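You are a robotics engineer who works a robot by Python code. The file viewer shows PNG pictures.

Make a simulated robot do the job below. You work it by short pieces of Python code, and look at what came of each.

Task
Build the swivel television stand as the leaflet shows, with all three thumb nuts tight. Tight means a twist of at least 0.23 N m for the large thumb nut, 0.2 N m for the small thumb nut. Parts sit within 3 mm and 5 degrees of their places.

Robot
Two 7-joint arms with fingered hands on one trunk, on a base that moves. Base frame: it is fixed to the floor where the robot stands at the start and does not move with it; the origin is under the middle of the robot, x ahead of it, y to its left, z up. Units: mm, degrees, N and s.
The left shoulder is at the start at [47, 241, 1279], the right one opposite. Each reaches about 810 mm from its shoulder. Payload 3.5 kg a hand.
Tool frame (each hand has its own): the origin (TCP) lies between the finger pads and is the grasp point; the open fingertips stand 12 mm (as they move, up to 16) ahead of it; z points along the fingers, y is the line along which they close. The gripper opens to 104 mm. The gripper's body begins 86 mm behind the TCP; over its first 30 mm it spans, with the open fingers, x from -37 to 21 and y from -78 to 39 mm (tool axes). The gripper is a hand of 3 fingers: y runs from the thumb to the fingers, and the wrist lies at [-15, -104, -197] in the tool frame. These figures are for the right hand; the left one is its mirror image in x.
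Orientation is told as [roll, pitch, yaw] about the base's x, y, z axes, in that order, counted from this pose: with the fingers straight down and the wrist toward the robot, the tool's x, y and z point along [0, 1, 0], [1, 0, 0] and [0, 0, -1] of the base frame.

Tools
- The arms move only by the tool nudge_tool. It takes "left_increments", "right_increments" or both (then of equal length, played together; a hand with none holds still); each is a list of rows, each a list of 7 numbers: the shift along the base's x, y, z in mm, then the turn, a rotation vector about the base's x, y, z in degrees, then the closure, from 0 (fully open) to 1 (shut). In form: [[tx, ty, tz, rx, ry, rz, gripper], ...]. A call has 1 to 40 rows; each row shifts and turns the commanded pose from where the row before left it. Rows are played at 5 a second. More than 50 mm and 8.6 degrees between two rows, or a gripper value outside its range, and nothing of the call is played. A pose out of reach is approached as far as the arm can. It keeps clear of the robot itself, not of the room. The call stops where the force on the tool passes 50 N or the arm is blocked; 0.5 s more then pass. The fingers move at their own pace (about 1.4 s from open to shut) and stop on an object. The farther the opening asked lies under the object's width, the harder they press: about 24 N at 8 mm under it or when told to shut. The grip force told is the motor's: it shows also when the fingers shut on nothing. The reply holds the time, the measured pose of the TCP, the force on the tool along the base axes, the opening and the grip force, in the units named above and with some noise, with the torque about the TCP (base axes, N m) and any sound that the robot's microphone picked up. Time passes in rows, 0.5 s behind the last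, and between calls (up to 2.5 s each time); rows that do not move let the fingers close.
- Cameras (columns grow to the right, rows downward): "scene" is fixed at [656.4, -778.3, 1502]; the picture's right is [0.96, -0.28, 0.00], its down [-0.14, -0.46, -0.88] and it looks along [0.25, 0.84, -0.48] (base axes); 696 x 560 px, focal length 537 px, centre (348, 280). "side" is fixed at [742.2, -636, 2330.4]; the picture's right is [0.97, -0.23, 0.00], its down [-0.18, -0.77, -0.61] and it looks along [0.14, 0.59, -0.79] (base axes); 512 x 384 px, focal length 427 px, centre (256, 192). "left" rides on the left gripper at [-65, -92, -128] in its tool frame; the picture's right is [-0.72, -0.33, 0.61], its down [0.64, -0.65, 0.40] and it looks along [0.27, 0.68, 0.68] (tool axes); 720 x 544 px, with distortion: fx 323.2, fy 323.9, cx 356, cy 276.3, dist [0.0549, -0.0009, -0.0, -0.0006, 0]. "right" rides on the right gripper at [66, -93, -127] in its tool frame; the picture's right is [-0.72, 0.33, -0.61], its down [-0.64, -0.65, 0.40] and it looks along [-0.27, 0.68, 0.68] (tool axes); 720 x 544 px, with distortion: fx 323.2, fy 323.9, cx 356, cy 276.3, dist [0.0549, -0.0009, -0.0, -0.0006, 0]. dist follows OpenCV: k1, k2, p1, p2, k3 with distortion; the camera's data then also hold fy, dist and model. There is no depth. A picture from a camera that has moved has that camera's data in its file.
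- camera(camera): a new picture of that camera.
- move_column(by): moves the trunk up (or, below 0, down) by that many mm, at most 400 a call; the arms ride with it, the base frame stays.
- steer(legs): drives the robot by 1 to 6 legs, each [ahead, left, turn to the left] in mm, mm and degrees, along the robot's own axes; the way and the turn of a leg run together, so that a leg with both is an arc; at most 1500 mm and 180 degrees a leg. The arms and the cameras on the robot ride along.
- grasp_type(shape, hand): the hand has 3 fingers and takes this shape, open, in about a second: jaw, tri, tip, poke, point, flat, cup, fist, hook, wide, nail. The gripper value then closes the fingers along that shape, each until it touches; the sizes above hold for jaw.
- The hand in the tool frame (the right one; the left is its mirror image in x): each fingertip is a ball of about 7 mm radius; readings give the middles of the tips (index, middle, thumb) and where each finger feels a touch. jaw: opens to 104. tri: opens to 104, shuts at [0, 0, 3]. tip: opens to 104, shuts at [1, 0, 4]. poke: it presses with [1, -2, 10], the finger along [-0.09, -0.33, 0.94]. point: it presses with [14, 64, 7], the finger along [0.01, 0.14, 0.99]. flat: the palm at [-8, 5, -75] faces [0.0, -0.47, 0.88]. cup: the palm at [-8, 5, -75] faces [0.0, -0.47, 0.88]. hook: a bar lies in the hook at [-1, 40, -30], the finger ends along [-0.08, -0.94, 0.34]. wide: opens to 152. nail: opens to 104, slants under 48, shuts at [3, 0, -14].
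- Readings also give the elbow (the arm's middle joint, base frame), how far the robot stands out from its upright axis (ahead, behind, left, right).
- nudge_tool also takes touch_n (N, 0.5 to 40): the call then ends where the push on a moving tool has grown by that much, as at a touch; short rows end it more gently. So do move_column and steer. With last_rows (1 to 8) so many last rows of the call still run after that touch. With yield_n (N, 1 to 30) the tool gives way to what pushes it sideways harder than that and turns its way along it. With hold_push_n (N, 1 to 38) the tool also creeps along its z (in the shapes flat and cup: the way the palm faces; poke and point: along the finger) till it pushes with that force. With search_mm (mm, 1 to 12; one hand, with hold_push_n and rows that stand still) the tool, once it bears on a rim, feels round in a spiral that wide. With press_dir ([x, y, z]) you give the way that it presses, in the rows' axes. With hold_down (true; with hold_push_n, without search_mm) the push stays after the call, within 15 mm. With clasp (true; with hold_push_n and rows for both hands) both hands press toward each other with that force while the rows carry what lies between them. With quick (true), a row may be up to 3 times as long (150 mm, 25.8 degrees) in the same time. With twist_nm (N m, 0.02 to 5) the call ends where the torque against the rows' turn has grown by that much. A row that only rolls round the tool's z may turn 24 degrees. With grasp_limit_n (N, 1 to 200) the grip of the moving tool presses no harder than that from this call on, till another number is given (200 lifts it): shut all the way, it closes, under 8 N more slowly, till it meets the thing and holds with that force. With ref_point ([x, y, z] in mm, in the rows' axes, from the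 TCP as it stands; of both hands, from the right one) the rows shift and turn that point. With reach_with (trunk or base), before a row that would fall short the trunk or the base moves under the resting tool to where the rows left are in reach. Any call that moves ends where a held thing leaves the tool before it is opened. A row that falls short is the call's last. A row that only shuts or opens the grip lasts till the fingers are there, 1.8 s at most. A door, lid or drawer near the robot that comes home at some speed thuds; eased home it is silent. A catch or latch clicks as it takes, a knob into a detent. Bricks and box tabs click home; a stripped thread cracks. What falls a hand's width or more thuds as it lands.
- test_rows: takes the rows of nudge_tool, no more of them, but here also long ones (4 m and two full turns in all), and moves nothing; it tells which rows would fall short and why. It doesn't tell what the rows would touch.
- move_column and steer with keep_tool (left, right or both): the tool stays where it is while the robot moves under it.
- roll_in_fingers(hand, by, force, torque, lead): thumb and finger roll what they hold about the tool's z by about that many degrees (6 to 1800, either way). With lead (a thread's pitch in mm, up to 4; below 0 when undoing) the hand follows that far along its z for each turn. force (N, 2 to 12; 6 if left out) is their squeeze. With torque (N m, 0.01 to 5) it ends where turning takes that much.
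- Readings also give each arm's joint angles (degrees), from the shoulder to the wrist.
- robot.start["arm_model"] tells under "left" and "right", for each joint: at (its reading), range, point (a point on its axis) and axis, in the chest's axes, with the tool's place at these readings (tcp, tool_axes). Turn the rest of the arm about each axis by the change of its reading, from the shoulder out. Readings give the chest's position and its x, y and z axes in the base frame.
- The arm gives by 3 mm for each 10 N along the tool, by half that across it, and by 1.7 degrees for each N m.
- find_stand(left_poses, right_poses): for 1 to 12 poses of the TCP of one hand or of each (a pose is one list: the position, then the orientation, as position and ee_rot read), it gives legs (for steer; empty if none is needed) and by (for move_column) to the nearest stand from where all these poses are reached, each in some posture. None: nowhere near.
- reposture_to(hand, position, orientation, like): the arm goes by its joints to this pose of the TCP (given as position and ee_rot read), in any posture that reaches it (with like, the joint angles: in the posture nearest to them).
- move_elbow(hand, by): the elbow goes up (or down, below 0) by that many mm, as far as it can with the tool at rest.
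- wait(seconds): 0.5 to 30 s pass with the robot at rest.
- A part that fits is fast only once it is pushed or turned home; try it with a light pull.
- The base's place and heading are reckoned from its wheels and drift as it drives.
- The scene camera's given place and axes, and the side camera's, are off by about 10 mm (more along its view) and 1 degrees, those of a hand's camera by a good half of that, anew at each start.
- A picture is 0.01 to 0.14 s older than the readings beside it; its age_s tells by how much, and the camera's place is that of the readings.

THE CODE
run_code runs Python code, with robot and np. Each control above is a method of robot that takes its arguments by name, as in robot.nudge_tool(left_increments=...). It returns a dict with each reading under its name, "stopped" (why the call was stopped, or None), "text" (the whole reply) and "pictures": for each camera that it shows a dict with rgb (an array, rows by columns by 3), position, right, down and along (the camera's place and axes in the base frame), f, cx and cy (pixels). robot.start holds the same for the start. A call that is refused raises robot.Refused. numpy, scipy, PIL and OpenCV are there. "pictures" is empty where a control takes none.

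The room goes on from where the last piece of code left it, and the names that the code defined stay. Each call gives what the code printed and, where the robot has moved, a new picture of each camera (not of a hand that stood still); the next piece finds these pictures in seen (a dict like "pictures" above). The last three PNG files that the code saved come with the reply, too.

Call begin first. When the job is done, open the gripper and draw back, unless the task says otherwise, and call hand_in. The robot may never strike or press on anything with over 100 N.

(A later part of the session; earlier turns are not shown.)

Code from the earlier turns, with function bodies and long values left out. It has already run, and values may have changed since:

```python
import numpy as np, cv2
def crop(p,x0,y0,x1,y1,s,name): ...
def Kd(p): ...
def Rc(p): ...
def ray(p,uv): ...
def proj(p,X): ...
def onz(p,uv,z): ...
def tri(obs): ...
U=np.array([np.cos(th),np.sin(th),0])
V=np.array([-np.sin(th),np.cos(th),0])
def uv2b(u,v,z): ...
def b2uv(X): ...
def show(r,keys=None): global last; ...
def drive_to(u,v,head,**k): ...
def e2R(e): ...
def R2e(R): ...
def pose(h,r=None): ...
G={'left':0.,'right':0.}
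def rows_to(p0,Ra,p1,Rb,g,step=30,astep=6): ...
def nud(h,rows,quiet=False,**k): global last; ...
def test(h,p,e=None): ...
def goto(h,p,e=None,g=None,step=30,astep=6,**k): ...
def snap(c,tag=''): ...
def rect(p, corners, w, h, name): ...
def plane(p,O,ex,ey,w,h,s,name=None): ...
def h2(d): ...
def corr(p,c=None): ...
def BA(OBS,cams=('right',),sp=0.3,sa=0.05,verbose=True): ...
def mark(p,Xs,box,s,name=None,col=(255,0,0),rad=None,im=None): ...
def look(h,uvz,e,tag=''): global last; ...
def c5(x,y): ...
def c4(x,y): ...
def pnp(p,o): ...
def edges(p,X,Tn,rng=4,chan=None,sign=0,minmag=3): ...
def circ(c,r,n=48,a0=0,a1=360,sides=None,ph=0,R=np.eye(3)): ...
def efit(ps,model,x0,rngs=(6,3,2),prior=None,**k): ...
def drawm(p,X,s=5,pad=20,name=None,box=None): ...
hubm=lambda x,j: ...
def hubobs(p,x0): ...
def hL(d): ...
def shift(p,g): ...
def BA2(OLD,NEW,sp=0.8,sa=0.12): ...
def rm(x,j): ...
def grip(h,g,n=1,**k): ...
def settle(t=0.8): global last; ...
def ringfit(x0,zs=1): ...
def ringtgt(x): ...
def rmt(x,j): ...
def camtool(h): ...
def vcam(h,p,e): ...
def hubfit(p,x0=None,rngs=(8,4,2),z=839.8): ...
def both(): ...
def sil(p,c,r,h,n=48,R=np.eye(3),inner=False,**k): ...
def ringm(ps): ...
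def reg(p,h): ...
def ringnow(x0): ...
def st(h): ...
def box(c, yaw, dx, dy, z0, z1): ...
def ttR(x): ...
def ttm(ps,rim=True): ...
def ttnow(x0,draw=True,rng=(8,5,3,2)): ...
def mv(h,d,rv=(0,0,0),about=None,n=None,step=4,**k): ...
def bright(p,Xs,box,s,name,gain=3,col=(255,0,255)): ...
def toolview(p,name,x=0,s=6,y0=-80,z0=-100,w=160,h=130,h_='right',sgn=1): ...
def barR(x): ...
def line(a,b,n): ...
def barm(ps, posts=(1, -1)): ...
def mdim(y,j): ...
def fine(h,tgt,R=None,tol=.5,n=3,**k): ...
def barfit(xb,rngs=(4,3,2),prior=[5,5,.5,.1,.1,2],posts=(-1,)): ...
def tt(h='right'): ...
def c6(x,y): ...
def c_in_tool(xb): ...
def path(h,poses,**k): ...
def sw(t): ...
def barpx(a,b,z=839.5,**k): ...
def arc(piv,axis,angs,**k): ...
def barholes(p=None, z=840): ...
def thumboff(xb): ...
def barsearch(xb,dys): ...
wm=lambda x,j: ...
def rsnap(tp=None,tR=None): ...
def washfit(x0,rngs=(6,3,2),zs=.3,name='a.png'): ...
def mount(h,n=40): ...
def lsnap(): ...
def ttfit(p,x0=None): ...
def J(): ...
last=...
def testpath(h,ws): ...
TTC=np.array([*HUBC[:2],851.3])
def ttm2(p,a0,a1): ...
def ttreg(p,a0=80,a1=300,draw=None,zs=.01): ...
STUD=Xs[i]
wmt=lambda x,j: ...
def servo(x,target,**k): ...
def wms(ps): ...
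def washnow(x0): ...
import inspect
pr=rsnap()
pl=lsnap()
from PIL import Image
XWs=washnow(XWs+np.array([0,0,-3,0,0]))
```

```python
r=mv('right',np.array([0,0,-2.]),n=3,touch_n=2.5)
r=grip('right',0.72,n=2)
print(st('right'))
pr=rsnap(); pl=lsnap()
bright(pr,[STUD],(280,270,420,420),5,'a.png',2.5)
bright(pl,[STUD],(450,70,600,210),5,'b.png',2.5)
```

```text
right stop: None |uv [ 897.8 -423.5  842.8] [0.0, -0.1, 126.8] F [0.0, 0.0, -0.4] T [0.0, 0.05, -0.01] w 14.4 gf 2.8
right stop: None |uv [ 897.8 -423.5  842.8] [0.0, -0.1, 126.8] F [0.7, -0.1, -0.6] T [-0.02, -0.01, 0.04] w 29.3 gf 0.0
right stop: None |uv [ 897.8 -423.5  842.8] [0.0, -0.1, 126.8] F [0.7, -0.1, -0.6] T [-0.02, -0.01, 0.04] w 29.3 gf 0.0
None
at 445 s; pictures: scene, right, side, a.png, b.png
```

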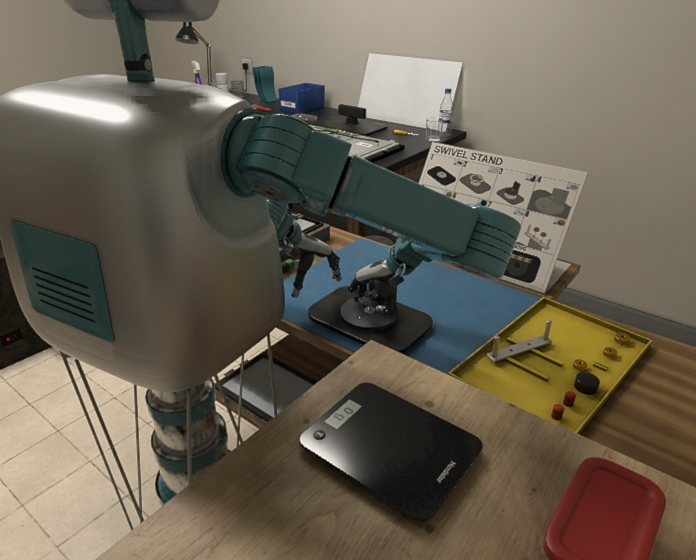

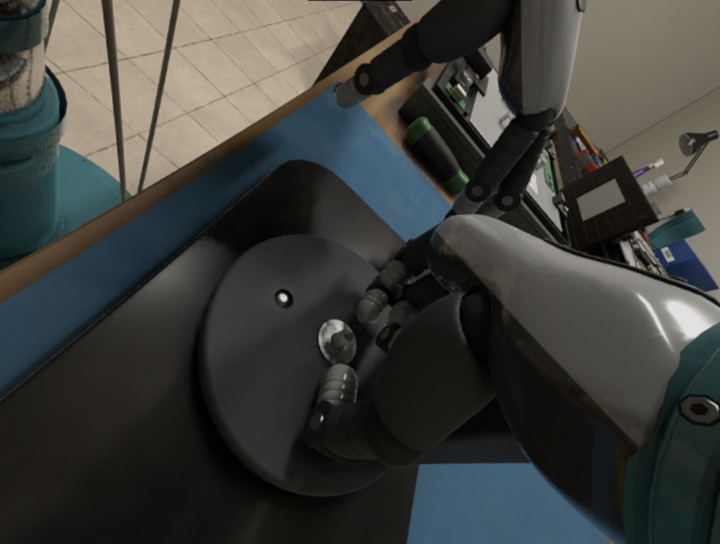

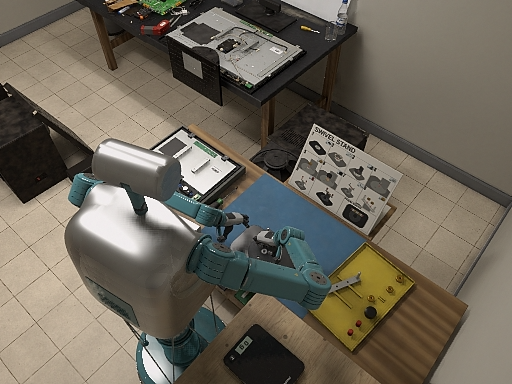

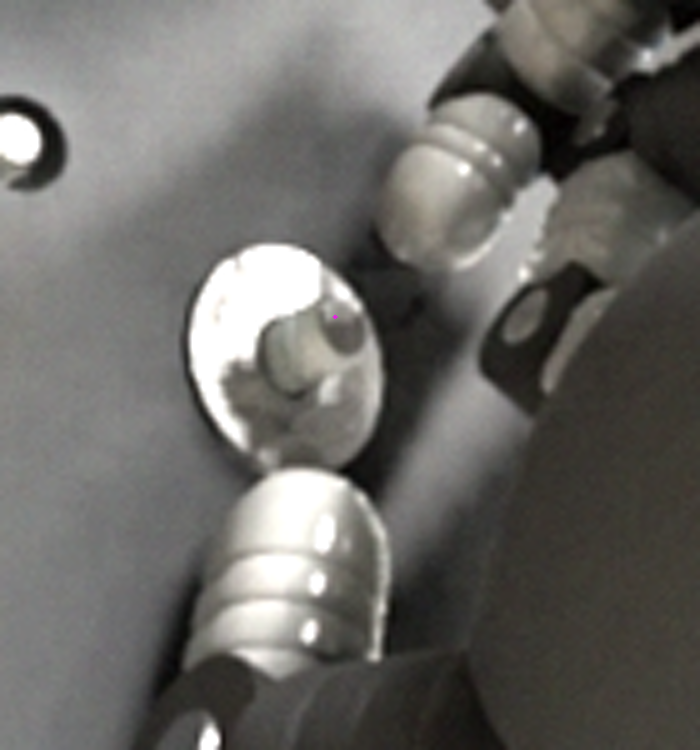

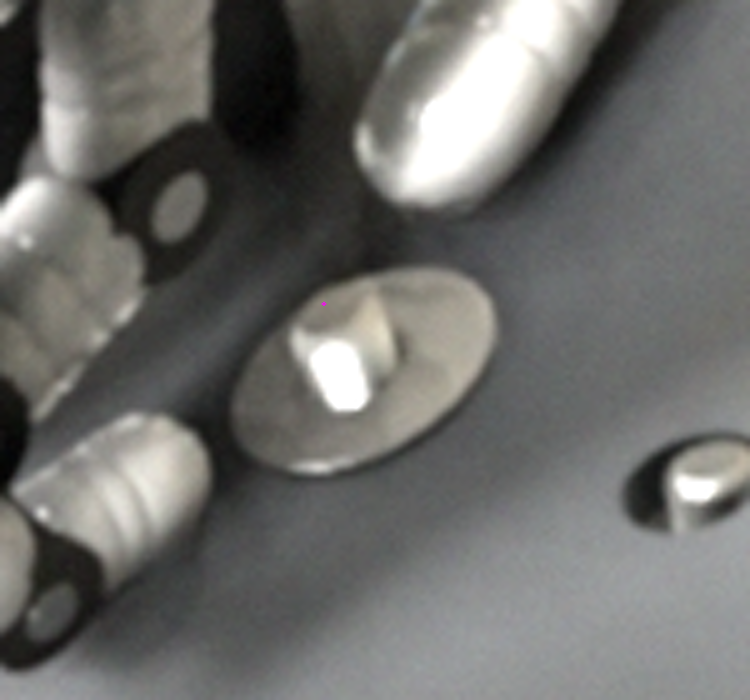

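```python
r=mv('right',np.array([0,0,22.])-2*U,n=4,touch_n=5)
r=mv('right',np.array([0,0,30.])-10*U,n=3,touch_n=5)
print(J())
pr=rsnap(); pl=lsnap()
bright(pl,[STUD],(450,70,600,210),5,'b.png',2.5)
c=proj(pr,STUD); print(c)
c=np.ravel(c)
bright(pr,[STUD],(int(c[0]-70),int(c[1]-70),int(c[0]+70),int(c[1]+70)),5,'a.png',2.5)
```

```text
right stop: None |uv [ 895.9 -422.1  865.6] [0.0, -0.1, 126.8] F [-0.9, -0.2, 0.5] T [0.0, 0.01, 0.02] w 29.3 gf 0.0
right stop: None |uv [ 884.7 -422.5  895.2] [0.0, -0.1, 126.8] F [0.6, -0.5, -0.7] T [-0.01, -0.02, 0.0] w 29.3 gf 0.0
elbow [ 742. -739. 1183.] [51.9, 65.9, -76.4, 112.5, -88.5, 44.0, 133.3]
None
[[310.85 371.61]]
at 448 s; pictures: scene, right, side, b.png, a.png
```

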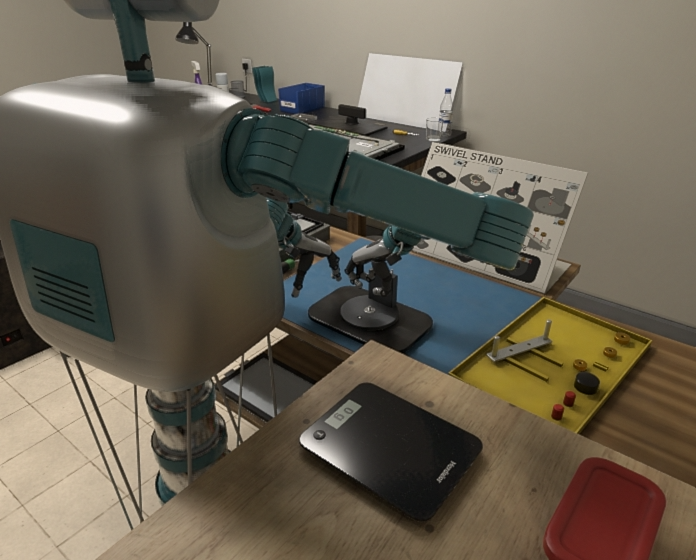

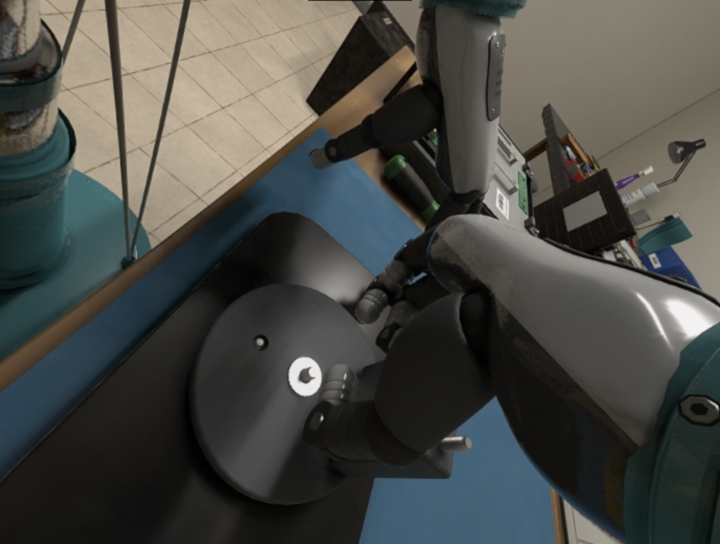

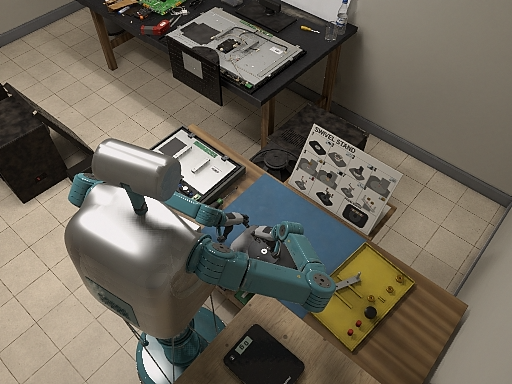

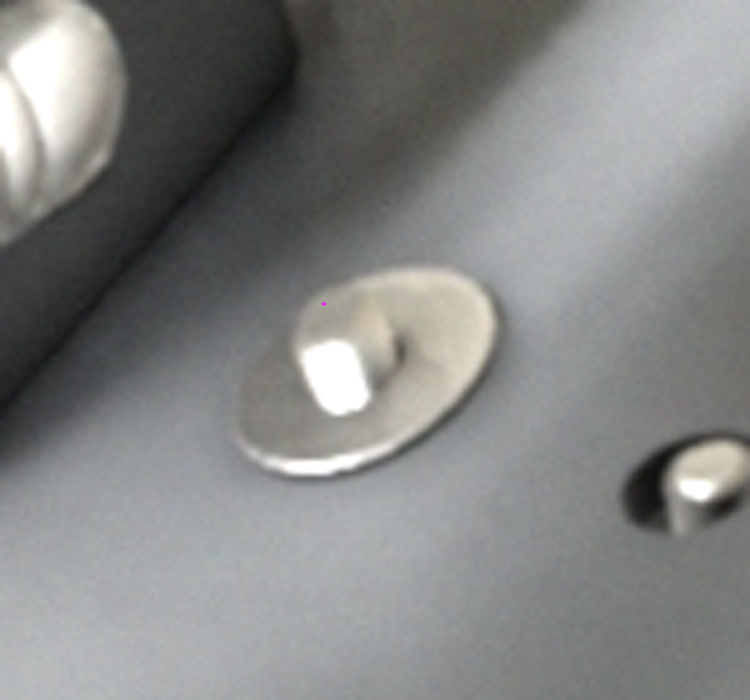

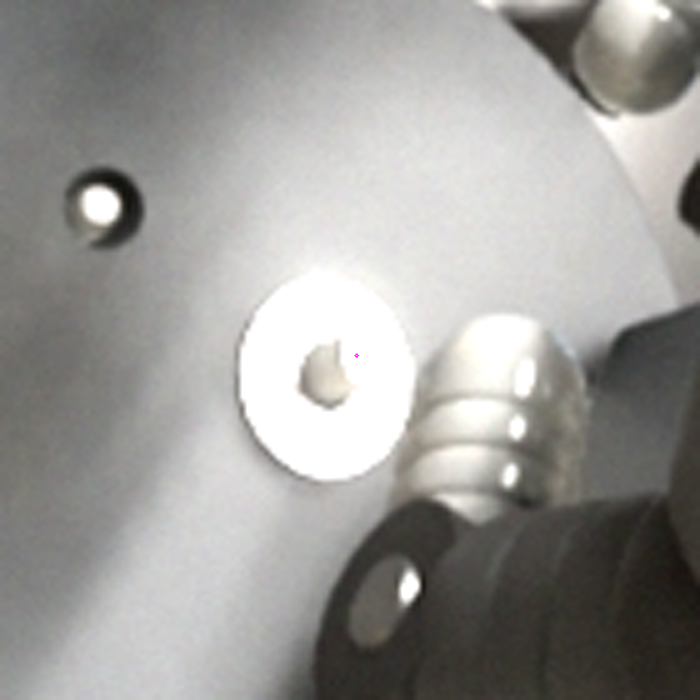

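```python
r=goto('right',uv2b(870,-440,985),[0,0,126.8],step=25)
r=goto('right',uv2b(900,-540,1000),[0,0,110],step=30)
print(J())
for yaw in (0,20,45,70,90):
    print(yaw, testpath('right',[(uv2b(1000,-700,980),[0,0,max(yaw,80)]),(uv2b(1080,-800,950),[0,0,(yaw+80)/2]),(uv2b(1154,-884,900),[0,0,yaw]),(uv2b(1154,-884,830),[0,0,yaw])]))
print(robot.find_stand(right_poses=[list(uv2b(1154,-884,830))+[0,0,5], list(uv2b(1154,-884,900))+[0,0,5], list(uv2b(890,-423,860))+[0,0,127]]).get('text'))
```

```text
right stop: None |uv [ 872.3 -440.2  984.4] [0.0, -0.1, 126.8] F [0.8, -0.3, 0.2] T [-0.02, 0.02, -0.03] w 29.3 gf 0.1
right stop: None |uv [ 898.7 -540.7 1000.1] [-0.2, 0.0, 110.2] F [1.0, 0.2, 0.6] T [0.01, -0.01, -0.01] w 29.3 gf 0.0
elbow [ 659. -791. 1274.] [55.2, 91.2, -67.9, 119.0, -69.7, 46.4, 130.9]
None
right hand would fall short: row 21, 22, 23, 24, 25 (row 21: the arm is stretched; short by 14.0 mm and 5.0 degrees; the last pose is in reach with the trunk moved by -100.0 mm; with reach_with the robot looks for a place from which the rows are in reach)
0 None
right hand would fall short: row 18, 19, 20, 21, 22, 23 (row 18: the arm is stretched; short by 14.0 mm and 3.0 degrees; the last pose is in reach with the trunk moved by -150.0 mm; with reach_with the robot looks for a place from which the rows are in reach)
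20 None
right hand would fall short: row 16, 17, 18, 19, 20, 21, 22 (row 16: the arm is stretched; short by 19.0 mm and 3.0 degrees; the last pose is in reach with the trunk moved by -250.0 mm; with reach_with the robot looks for a place from which the rows are in reach)
45 None
right hand would fall short: row 15, 16, 17, 18, 19, 20, 21, 22 (row 15: the arm is stretched; short by 25.0 mm and 1.0 degrees; no clear posture reaches the last pose from here; it does with the base 0.0 mm ahead and -100.0 to the left and the trunk moved by -300.0; with reach_with the robot looks for a place from which the rows are in reach)
70 None
right hand would fall short: row 14, 15, 16, 17, 18, 19, 20, 21, 22 (row 14: the arm is stretched; short by 19.0 mm and 1.0 degrees; no clear posture reaches the last pose from here; it does with the base 0.0 mm ahead and -200.0 to the left and the trunk moved by -150.0; with reach_with the robot looks for a place from which the rows are in reach)
90 None
legs: []
by: -300.0
at 451 s; pictures: scene, right, side
```

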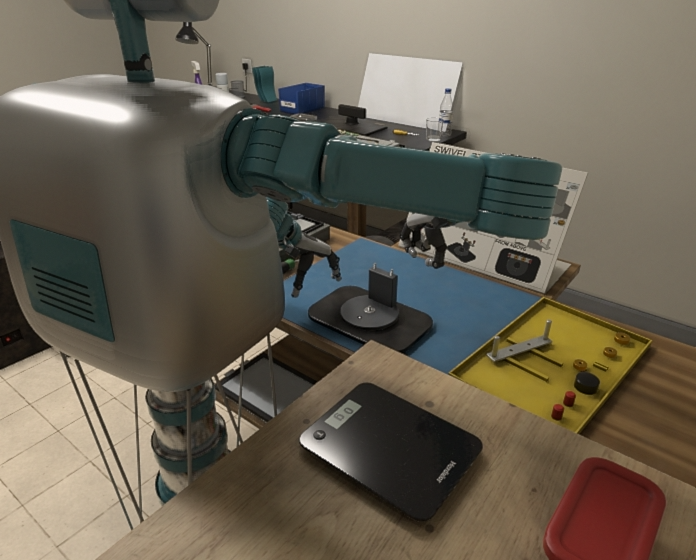

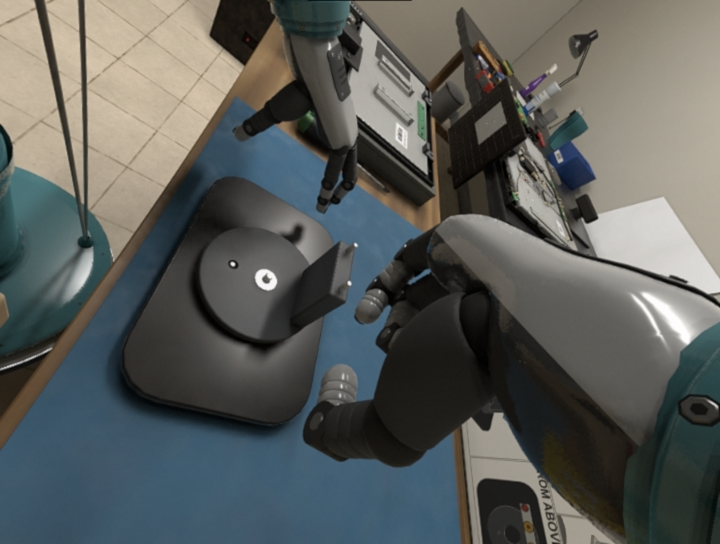

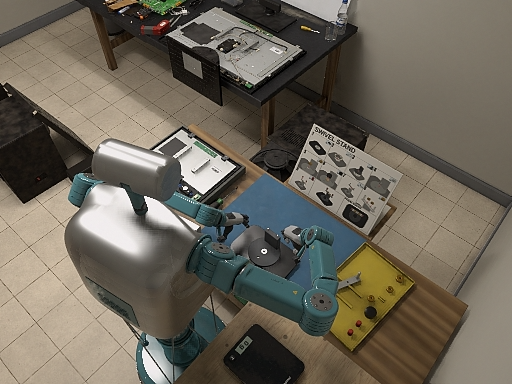

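```python
r=goto('right',uv2b(1000,-690,990),[0,0,80],step=30); print(J())
r=goto('right',uv2b(1050,-760,980),[0,0,40],step=30); print(J())
r=goto('right',uv2b(1070,-800,970),[0,0,0],step=30); print(J())
print({k:v for k,v in last.items() if 'chest' in k})
```

```text
right stop: None |uv [ 999.6 -690.9  990.4] [0.3, 0.3, 79.9] F [0.1, 0.6, -0.8] T [0.01, -0.01, 0.01] w 29.3 gf 0.1
elbow [ 668. -790. 1268.] [53.5, 89.0, -65.7, 88.6, -62.0, 45.4, 131.1]
None
right stop: None |uv [1049.6 -757.7  979.4] [-0.2, -0.1, 39.7] F [0.1, 0.6, 0.4] T [0.0, 0.01, -0.01] w 29.4 gf 0.0
elbow [ 699. -693. 1078.] [19.0, 41.9, 26.5, 84.1, -137.2, 80.7, 162.1]
None
right stop: None |uv [1061.  -784.7  974.1] [0.3, -0.1, 17.1] F [0.6, -0.2, -0.5] T [0.0, 0.04, -0.02] w 29.4 gf 0.0
elbow [ 733. -642. 1058.] [27.6, 30.7, 33.7, 83.5, -163.4, 82.9, 172.9]
None
{'chest position': [578.3, 88.8, 1280.9], 'chest axes': [[0.6862, 0.7235, -0.0755], [-0.7256, 0.6882, 0.0], [0.052, 0.0548, 0.9971]]}
at 459 s; pictures: scene, right, side
```

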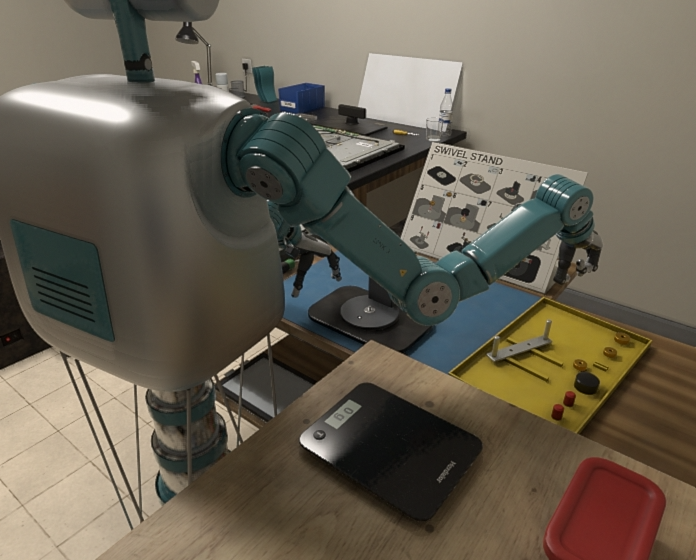

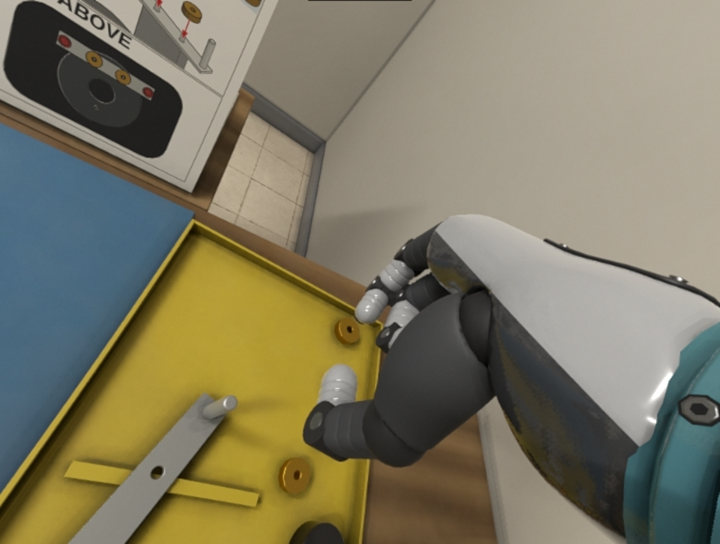

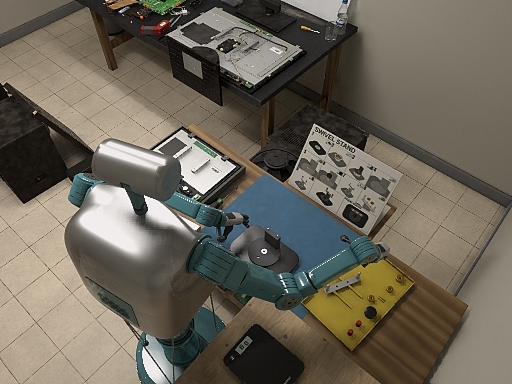

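```python
AM=robot.start['arm_model']
print(AM['right'])
print([k for k in last.keys()])
```

```text
{'at': [73.41, 19.23, -51.99, 114.14, 40.73, -115.16, 63.96], 'range': [[-66.0, 170.0], [-23.0, 147.0], [-147.0, 147.0], [2.0, 144.0], [-164.0, 164.0], [-115.0, 115.0], [-172.0, 172.0]], 'point': [[20.0, -173.5, 0.0], [20.0, -240.5, 0.0], [101.9, -270.3, -24.4], [305.1, -318.5, -66.5], [335.4, -245.9, -15.7], [338.7, -91.9, 94.3], [375.0, -91.9, 53.0]], 'axis': [[0.0, -1.0, 0.0], [-0.2855, 0.0, -0.9584], [0.9049, -0.3294, -0.2695], [0.0305, -0.5815, 0.813], [0.0174, 0.8136, 0.5812], [0.6752, -0.4383, 0.5933], [0.66, -0.0001, -0.7512]], 'slides': [False, False, False, False, False, False, False], 'tcp': [457.6, -76.8, -94.5], 'tool_axes': [[-0.0005, 1.0, -0.0006], [0.9972, 0.0006, 0.075], [0.075, -0.0005, -0.9972]]}
['stopped', 'text', 'time_s', 'left_position', 'left_ee_rot', 'left_force', 'left_wrist_torque', 'left_grip_width', 'left_grip_force', 'left_shape', 'left_fingertips', 'left_joint angles', 'left_elbow', 'right_position', 'right_ee_rot', 'right_force', 'right_wrist_torque', 'right_grip_width', 'right_grip_force', 'right_shape', 'right_fingertips', 'right_joint angles', 'right_elbow', 'right hand out of reach, approached as far as the arm can', "right joints allow a turn about the tool's z of", 'trunk travel left (down, up)', 'robot x, y, heading', 'stands out', 'chest position', 'chest axes', 'pictures']
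at 459 s; pictures: none, as the robot has not moved
```

```python
from scipy.spatial.transform import Rotation as Rot
from scipy.optimize import least_squares
def chest():
    return np.array(last['chest position']), np.array(last['chest axes']).T
def FK(h,q,ch=None):
    m=AM[h]; c,Rc=ch if ch is not None else chest()
    R=np.eye(3); t=np.zeros(3); pts=[]
    for i in range(7):
        p=np.array(m['point'][i]); a=np.array(m['axis'][i]); a=a/np.linalg.norm(a)
        pts.append(c+Rc@(R@p+t))
        Ri=Rot.from_rotvec(a*np.radians(q[i]-m['at'][i])).as_matrix()
        t=R@(p-Ri@p)+t; R=R@Ri
    return c+Rc@(R@np.array(m['tcp'])+t), Rc@R@np.array(m['tool_axes']).T, pts
q=last['right_joint angles']; p,R,pts=FK('right',q)
print(p,last['right_position'],R2e(R),last['right_ee_rot'],pts[3],last['right_elbow'])
def IK(h,p,e,q0,ch=None,w=0.02,elbz=None):
    Rt=e2R(e); rg=np.array(AM[h]['range'])
    def f(q):
        P,R,pts=FK(h,q,ch)
        o=[P-p,Rot.from_matrix(R@Rt.T).as_rotvec()*200,(q-q0)*w]
        if elbz is not None: o.append([0.1*(pts[3][2]-elbz)])
        return np.concatenate(o)
    q0=np.clip(np.array(q0,float),rg[:,0]+1,rg[:,1]-1)
    s=least_squares(f,q0,bounds=(rg[:,0],rg[:,1]))
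    P,R,pts=FK(h,s.x,ch)
    return s.x.round(0),round(np.linalg.norm(P-p),1),b2uv(pts[3]).round(0)
c,Rc=chest()
for dz in (0,-50,-100,-130):
  ch=(c+[0,0,dz],Rc)
  for nm,p,e in (('nL',uv2b(1154,-884,830),[0,0,0]),('nL',uv2b(1154,-884,830),[0,0,-15]),('nL hi',uv2b(1154,-884,880),[0,0,0]),('stud',uv2b(890,-423,858),[0,0,127])):
    print(dz,nm,e[2],IK('right',p,e,[45,60,-60,90,60,-60,0],ch))
print(last['trunk travel left (down, up)'], last["right joints allow a turn about the tool's z of"], last['stands out'])
```

```text
[1320.85  -10.25  974.76] [1319.6, -11.2, 974.1] [ 0.28 -0.16 17.03] [0.3, -0.1, 17.1] [ 971.57  -89.7  1058.05] [970.3, -88.6, 1057.5]
0 nL 0 (array([ 56.,  44., -50.,  11.,  60., -24.,  18.]), np.float64(38.0), array([ 809., -657., 1150.]))
0 nL -15 (array([ 58.,  43., -56.,  11.,  46., -29.,  47.]), np.float64(38.3), array([ 815., -648., 1150.]))
0 nL hi 0 (array([ 62.,  46., -51.,  11.,  62., -31.,  14.]), np.float64(22.6), array([ 816., -663., 1174.]))
0 stud 127 (array([ 34.,  59., -58., 106.,  86., -50., -52.]), np.float64(0.0), array([ 727., -726., 1135.]))
-50 nL 0 (array([ 62.,  46., -51.,  11.,  62., -31.,  14.]), np.float64(22.6), array([ 816., -663., 1124.]))
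-50 nL -15 (array([ 64.,  44., -57.,  11.,  50., -35.,  41.]), np.float64(23.0), array([ 823., -653., 1124.]))
-50 nL hi 0 (array([ 68.,  48., -53.,  11.,  62., -38.,  11.]), np.float64(11.7), array([ 823., -668., 1149.]))
-50 stud 127 (array([ 38.,  63., -56., 113.,  88., -54., -46.]), np.float64(0.0), array([ 729., -737., 1107.]))
-100 nL 0 (array([ 68.,  48., -53.,  11.,  62., -38.,  11.]), np.float64(11.7), array([ 823., -668., 1099.]))
-100 nL -15 (array([ 70.,  46., -59.,  11.,  52., -41.,  37.]), np.float64(12.2), array([ 830., -657., 1099.]))
-100 nL hi 0 (array([ 75.,  49., -54.,  12.,  61., -44.,  10.]), np.float64(4.8), array([ 828., -672., 1125.]))
-100 stud 127 (array([ 42.,  66., -53., 118.,  91., -58., -42.]), np.float64(0.0), array([ 731., -744., 1076.]))
-130 nL 0 (array([ 73.,  49., -54.,  11.,  62., -42.,  10.]), np.float64(7.1), array([ 826., -671., 1085.]))
-130 nL -15 (array([ 74.,  46., -60.,  11.,  52., -45.,  35.]), np.float64(7.6), array([ 834., -659., 1085.]))
-130 nL hi 0 (array([ 80.,  50., -55.,  12.,  60., -48.,   9.]), np.float64(2.2), array([ 829., -674., 1111.]))
-130 stud 127 (array([ 44.,  67., -51., 121.,  93., -62., -39.]), np.float64(0.0), array([ 734., -747., 1056.]))
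[-375.0, 379.0] [0.0, -70.0] [526.0, 240.0, 307.0, 647.0]
at 459 s; pictures: none, as the robot has not moved
```

```python
r=goto('right',uv2b(1040,-760,1030),[0,0,25],step=30); print(J())
q,err,el=IK('right',uv2b(1040,-760,1030),[0,0,10],[50,55,-55,70,60,-60,10]); print(q,err,el)
r=robot.reposture_to(hand='right',position=list(uv2b(1040,-760,1030)),orientation=[0,0,10],like=list(map(float,q))); last=r
print(r['stopped'],st('right'),J())
```

```text
right stop: None |uv [1040.3 -759.8 1030.4] [-0.5, -0.2, 24.9] F [0.9, 0.9, 0.4] T [0.0, -0.01, -0.01] w 29.4 gf 0.0
elbow [ 731. -653. 1064.] [27.3, 32.8, 34.1, 94.7, -157.4, 95.0, 169.9]
None
[ 50.  89. -54.  98.  58. -57.  56.] 0.0 [ 670. -791. 1271.]
right stop: None |uv [1040.4 -759.7 1030. ] [0.2, 0.0, 9.9] F [0.1, 0.1, -0.1] T [-0.02, 0.0, 0.01] w 29.4 gf 0.0
elbow [ 670. -789. 1264.] [34.4, 88.6, -38.3, 97.6, 57.6, -57.7, 56.0]
None None None
at 465 s; pictures: scene, right, side
```

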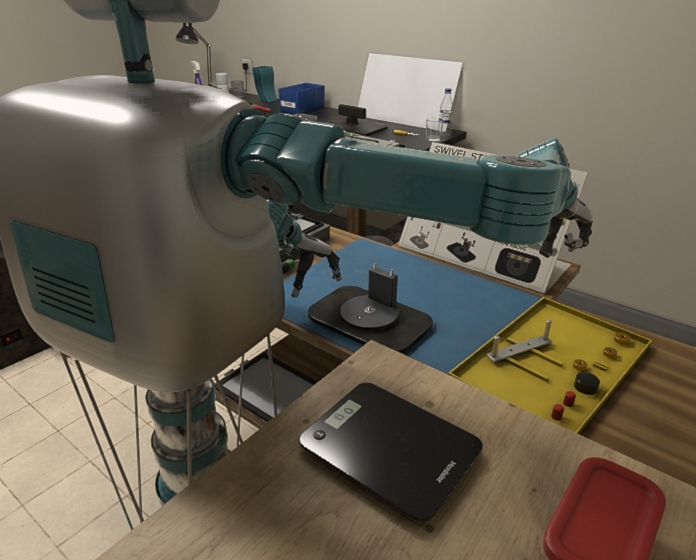

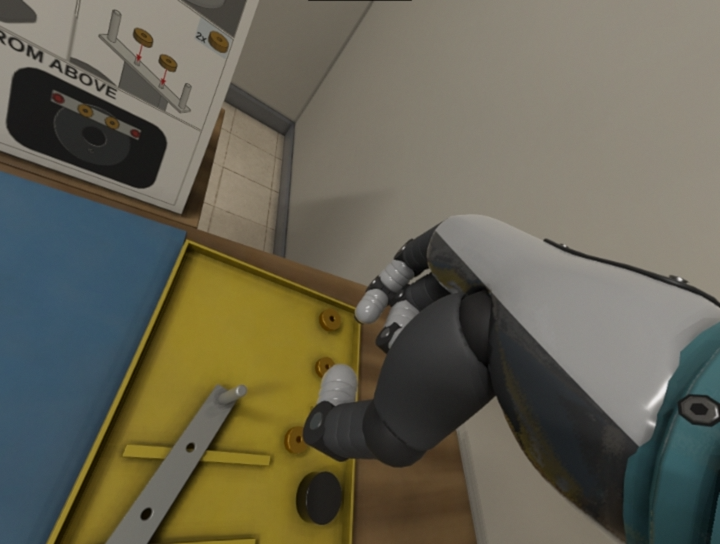

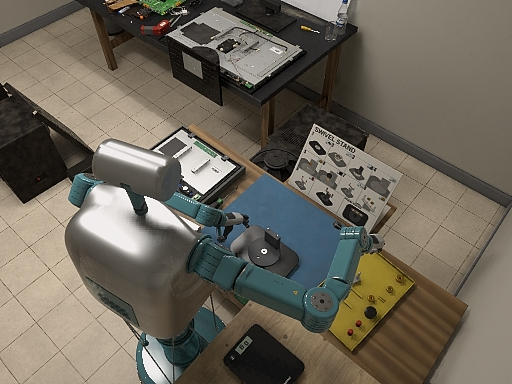

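```python
print(last['left_joint angles'], b2uv(last['left_elbow']), last['left_elbow'])
r=goto('left',uv2b(863,-270,960),[0,0,25],step=25)
c0=chest()[0]
r=robot.move_column(by=-50,keep_tool='both'); last=r
print(r['stopped']); st('right'); st('left'); J()
print(b2uv(c0),b2uv(chest()[0]),last['chest axes'],last['stands out'],b2uv(last['left_elbow']),last['left_joint angles'])
```

```text
[48.1, 6.5, -86.2, 102.8, 9.9, -83.9, 69.8] [ 701.95   16.32 1061.1 ] [558.3, 425.8, 1061.1]
left stop: None |uv [ 863.4 -270.   960.8] [0.0, 0.3, 25.0] F [0.2, 0.0, 0.5] T [-0.01, 0.01, -0.02] w 103.7 gf 0.0
None
right stop: None |uv [1040.3 -759.9 1030.1] [0.2, 0.0, 10.0] F [-0.4, 0.8, 0.7] T [0.0, 0.0, -0.02] w 29.4 gf 0.1
left stop: None |uv [ 863.2 -271.   961.2] [0.4, 0.0, 24.9] F [0.3, -0.4, -0.2] T [0.0, -0.01, 0.01] w 103.7 gf 0.1
elbow [ 668. -794. 1246.] [38.4, 94.0, -35.1, 100.9, 64.0, -61.6, 53.5]
[ 520.15 -267.77 1278.3 ] [ 531.48 -266.12 1230.2 ] [[0.684, 0.7212, -0.1096], [-0.7256, 0.6881, 0.0], [0.0754, 0.0795, 0.994]] [506.0, 240.0, 312.0, 622.0] [ 747.72   21.63 1047.7 ] [59.2, 5.6, -74.8, 120.4, 22.4, -105.6, 67.1]
at 468 s; pictures: scene, left, side
```

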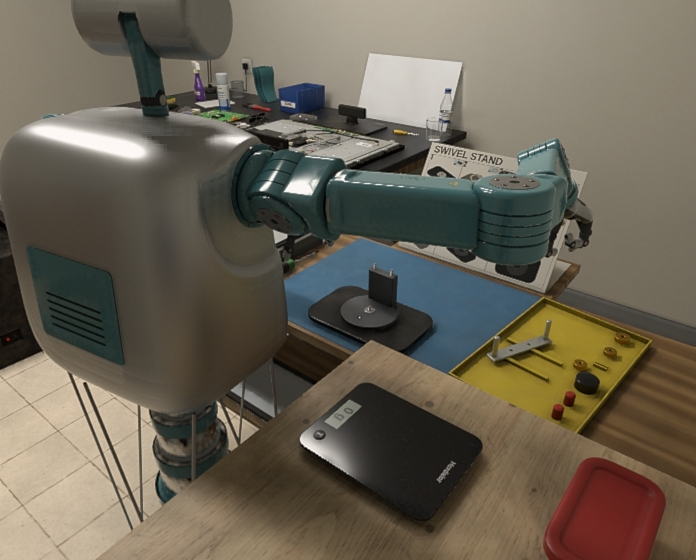

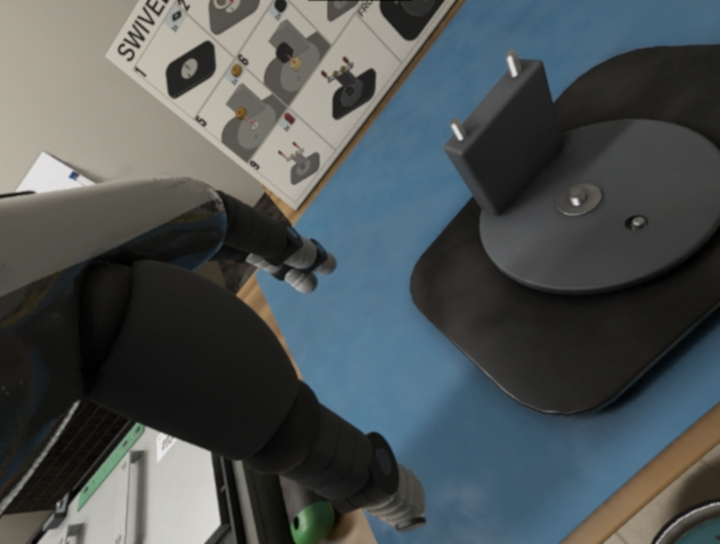

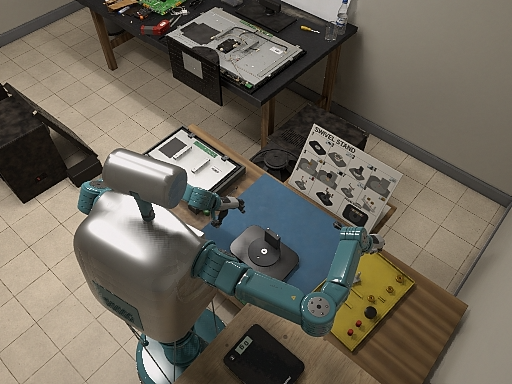

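```python
r=robot.move_column(by=-60,keep_tool='right'); last=r
print(r['stopped']); st('right'); st('left'); J()
print(b2uv(chest()[0]),last['chest axes'],last['stands out'],b2uv(last['left_elbow']),last['left_joint angles'])
r=robot.grasp_type(shape='tip',hand='right'); last=r; G['right']=0
for e in (0,10,-10): print(IK('right',uv2b(1154,-884,830),[0,0,e],last['right_joint angles']))
testpath('right',[(uv2b(1120,-850,900),[0,0,5]),(uv2b(1154,-884,880),[0,0,5]),(uv2b(1154,-884,830),[0,0,5])])
```

```text
None
right stop: None |uv [1040.1 -760.  1030.6] [0.2, -0.1, 10.0] F [0.2, -0.7, 0.0] T [-0.02, -0.02, -0.02] w 29.4 gf 0.1
left stop: None |uv [ 863.8 -269.6  902.3] [0.0, 0.2, 24.9] F [0.4, 0.2, -0.4] T [-0.01, -0.03, -0.02] w 103.7 gf 0.0
elbow [ 665. -790. 1211.] [43.2, 99.9, -30.0, 103.1, 71.7, -66.6, 49.8]
[ 548.86 -261.94 1169.8 ] [[0.6794, 0.7164, -0.1584], [-0.7256, 0.6881, 0.0], [0.109, 0.1149, 0.9874]] [505.0, 240.0, 301.0, 622.0] [702.22 -28.74 923.9 ] [42.0, -2.6, -62.2, 122.9, 3.3, -113.0, 45.9]
(array([ 67.,  54., -44.,  23.,  56., -45.,  14.]), np.float64(0.1), array([ 826., -692., 1083.]))
(array([ 71.,  52., -39.,  13.,  65., -43., -10.]), np.float64(1.0), array([ 838., -682., 1092.]))
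(array([ 68.,  54., -47.,  25.,  48., -48.,  32.]), np.float64(0.1), array([ 829., -689., 1082.]))
every row is in reach
at 471 s; pictures: scene, right, left, side
```

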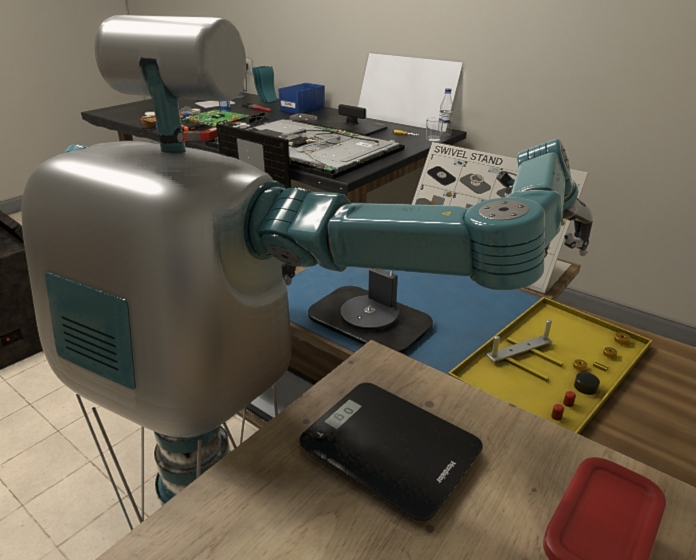

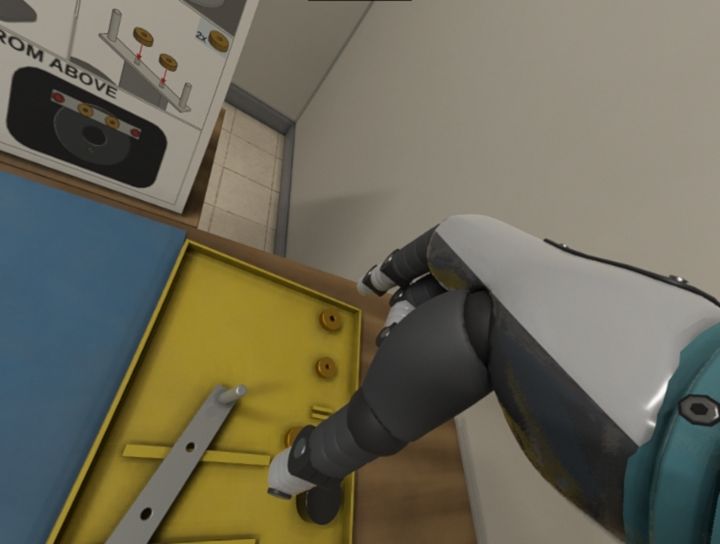

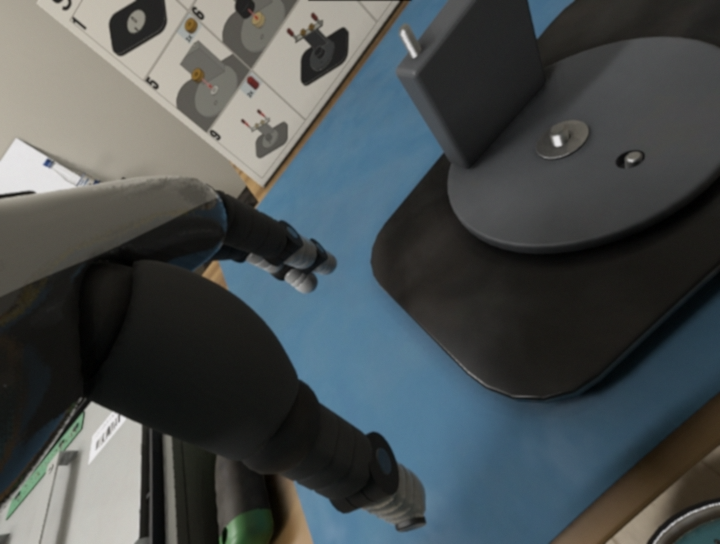

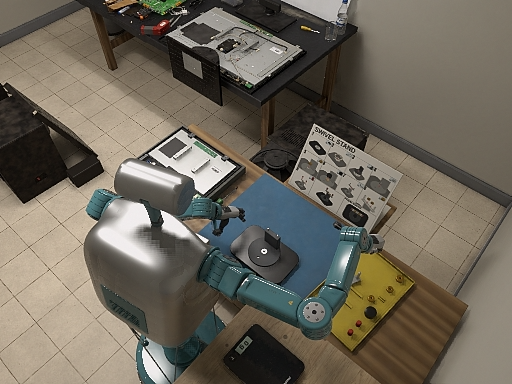

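```python
r=goto('right',uv2b(1125,-860,890),[0,0,0],g=0.5,step=25); J()
pA=rsnap()
r=goto('right',uv2b(1150,-882,868),[0,0,0],step=15); J()
pB=rsnap()
NL=uv2b(1153.9,-884.2,839)
for p,n in ((pA,'a.png'),(pB,'b.png')):
    c=np.ravel(proj(p,NL)); print(c)
    bright(p,[NL],(int(c[0]-60),int(c[1]-60),int(c[0]+60),int(c[1]+60)),6,n,1.5)
```

```text
right stop: None |uv [1127.1 -861.4  890.1] [-0.1, 0.1, 0.0] F [0.2, 0.0, -0.3] T [-0.02, 0.01, 0.0] w 51.4 gf 0.2
elbow [ 761. -748. 1085.] [50.1, 68.2, -30.6, 59.1, 50.4, -60.0, 33.1]
Traceback (most recent call last):
  File "code102", line 2, in <module>
    pA=rsnap()
  File "code77", line 11, in rsnap
    q=dict(p); q['position']=tp+tR@tnom; q['right'],q['down'],q['along']=Rnom@tR.T; return corr(q)
                                                                                           ~~~~^^^
  File "code13", line 15, in corr
    q=dict(p); Rm=Rc(p); u_,_,vt=np.linalg.svd(Rm); Rm=u_@vt
                  ~~^^^
TypeError: 'numpy.ndarray' object is not callable
at 475 s; pictures: scene, right, side
```

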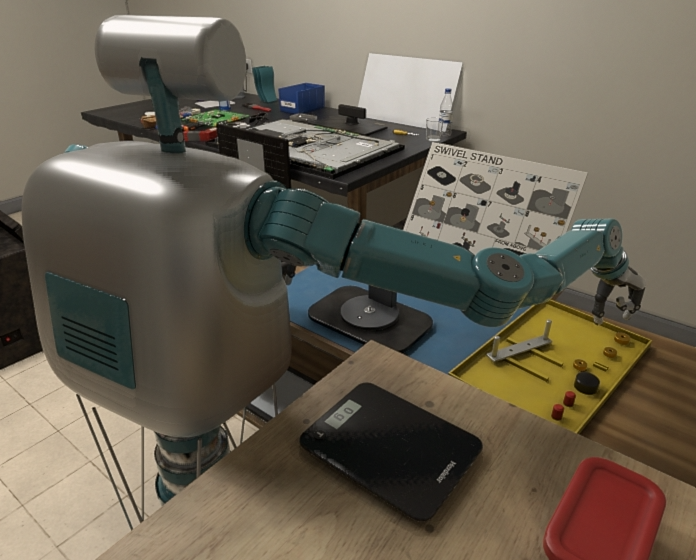

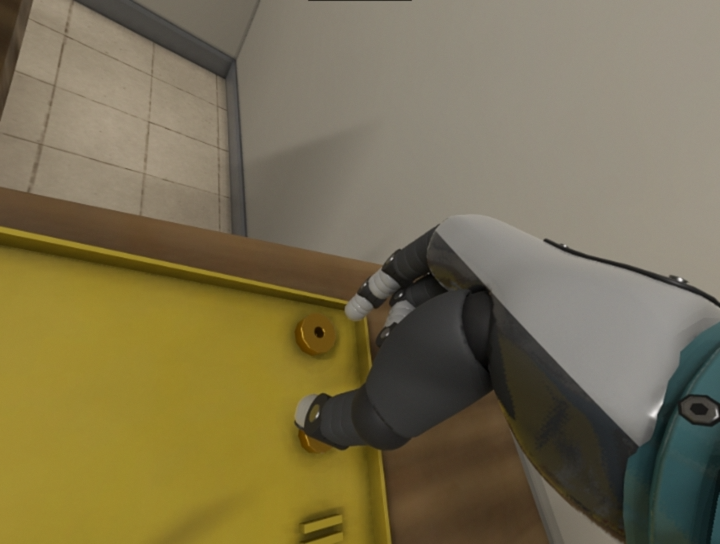

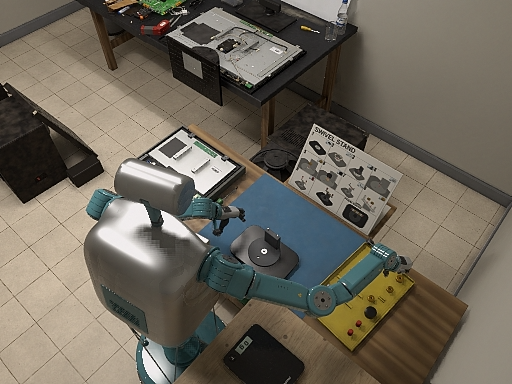

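```python
import types,dis
def Rc(p): return np.array([p['right'],p['down'],p['along']],float)
fs={k:v for k,v in globals().items() if isinstance(v,types.FunctionType) and v.__globals__ is globals()}
def gnames(co):
    s={i.argval for i in dis.get_instructions(co) if i.opname=='LOAD_GLOBAL'}
    for k in co.co_consts:
        if isinstance(k,types.CodeType): s|=gnames(k)
    return s
import builtins
used=set()
for k,v in fs.items(): used|=gnames(v.__code__)
print(sorted(n for n in used if not hasattr(builtins,n) and n not in fs))
print(sorted(fs))
print(proj(pr,STUD), proj(pl,STUD))
```

```text
['AM', 'BD', 'CAL', 'CT', 'DY', 'G', 'HPH', 'HUBC', 'Image', 'LOG', 'ML', 'P0', 'P1', 'PT', 'R0', 'RT', 'Rnom', 'Rot', 'Rr', 'STUD', 'TTC', 'TTP', 'U', 'V', 'Z', 'cv2', 'gaussian_filter', 'hl', 'last', 'least_squares', 'map_coordinates', 'np', 'ps', 'robot', 'tR0', 'tnom', 'tp0']
['BA', 'BA2', 'FK', 'IK', 'J', 'Kd', 'R2e', 'Rc', 'arc', 'b2uv', 'barR', 'barfit', 'barholes', 'barm', 'barpx', 'barsearch', 'both', 'box', 'bright', 'c4', 'c5', 'c6', 'c_in_tool', 'camtool', 'chest', 'circ', 'corr', 'crop', 'drawm', 'drive_to', 'e2R', 'edges', 'efit', 'f', 'fine', 'goto', 'grip', 'h2', 'hL', 'hubfit', 'hubm', 'hubobs', 'line', 'look', 'lsnap', 'mark', 'mdim', 'mount', 'mv', 'nud', 'onz', 'path', 'plane', 'pnp', 'pose', 'proj', 'ray', 'rect', 'reg', 'ringfit', 'ringm', 'ringnow', 'ringtgt', 'rm', 'rmt', 'rows_to', 'rsnap', 'servo', 'settle', 'shift', 'show', 'sil', 'snap', 'st', 'sw', 'test', 'testpath', 'thumboff', 'toolview', 'tri', 'tt', 'ttR', 'ttfit', 'ttm', 'ttm2', 'ttnow', 'ttreg', 'uv2b', 'vcam', 'washfit', 'washnow', 'wm', 'wms', 'wmt']
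[[310.85 371.61]] [[514.28 130.28]]
at 475 s; pictures: none, as the robot has not moved
```

```python
pl=lsnap(); x=ttreg(pl)
pA=rsnap()
r=goto('right',uv2b(1150,-882,868),[0,0,0],step=15); J()
pB=rsnap()
NL=uv2b(1153.9,-884.2,839)
for p_,n_ in ((pA,'a.png'),(pB,'b.png')):
    c_=np.ravel(proj(p_,NL)); print(c_)
    bright(p_,[NL],(int(c_[0]-60),int(c_[1]-60),int(c_[0]+60),int(c_[1]+60)),6,n_,1.5)
```

```text
left reg [ 0.81 -1.1   0.  ] 36.2 0.15 [67]
right stop: None |uv [1148.4 -881.6  866.2] [0.0, 0.1, 0.0] F [-0.3, -0.4, 0.6] T [0.02, 0.0, -0.01] w 51.4 gf 0.1
elbow [ 797. -716. 1079.] [60.6, 59.2, -31.7, 38.7, 48.1, -54.3, 20.2]
[316.92 331.63]
[313.86 353.3 ]
at 476 s; pictures: scene, right, side, a.png, b.png
```

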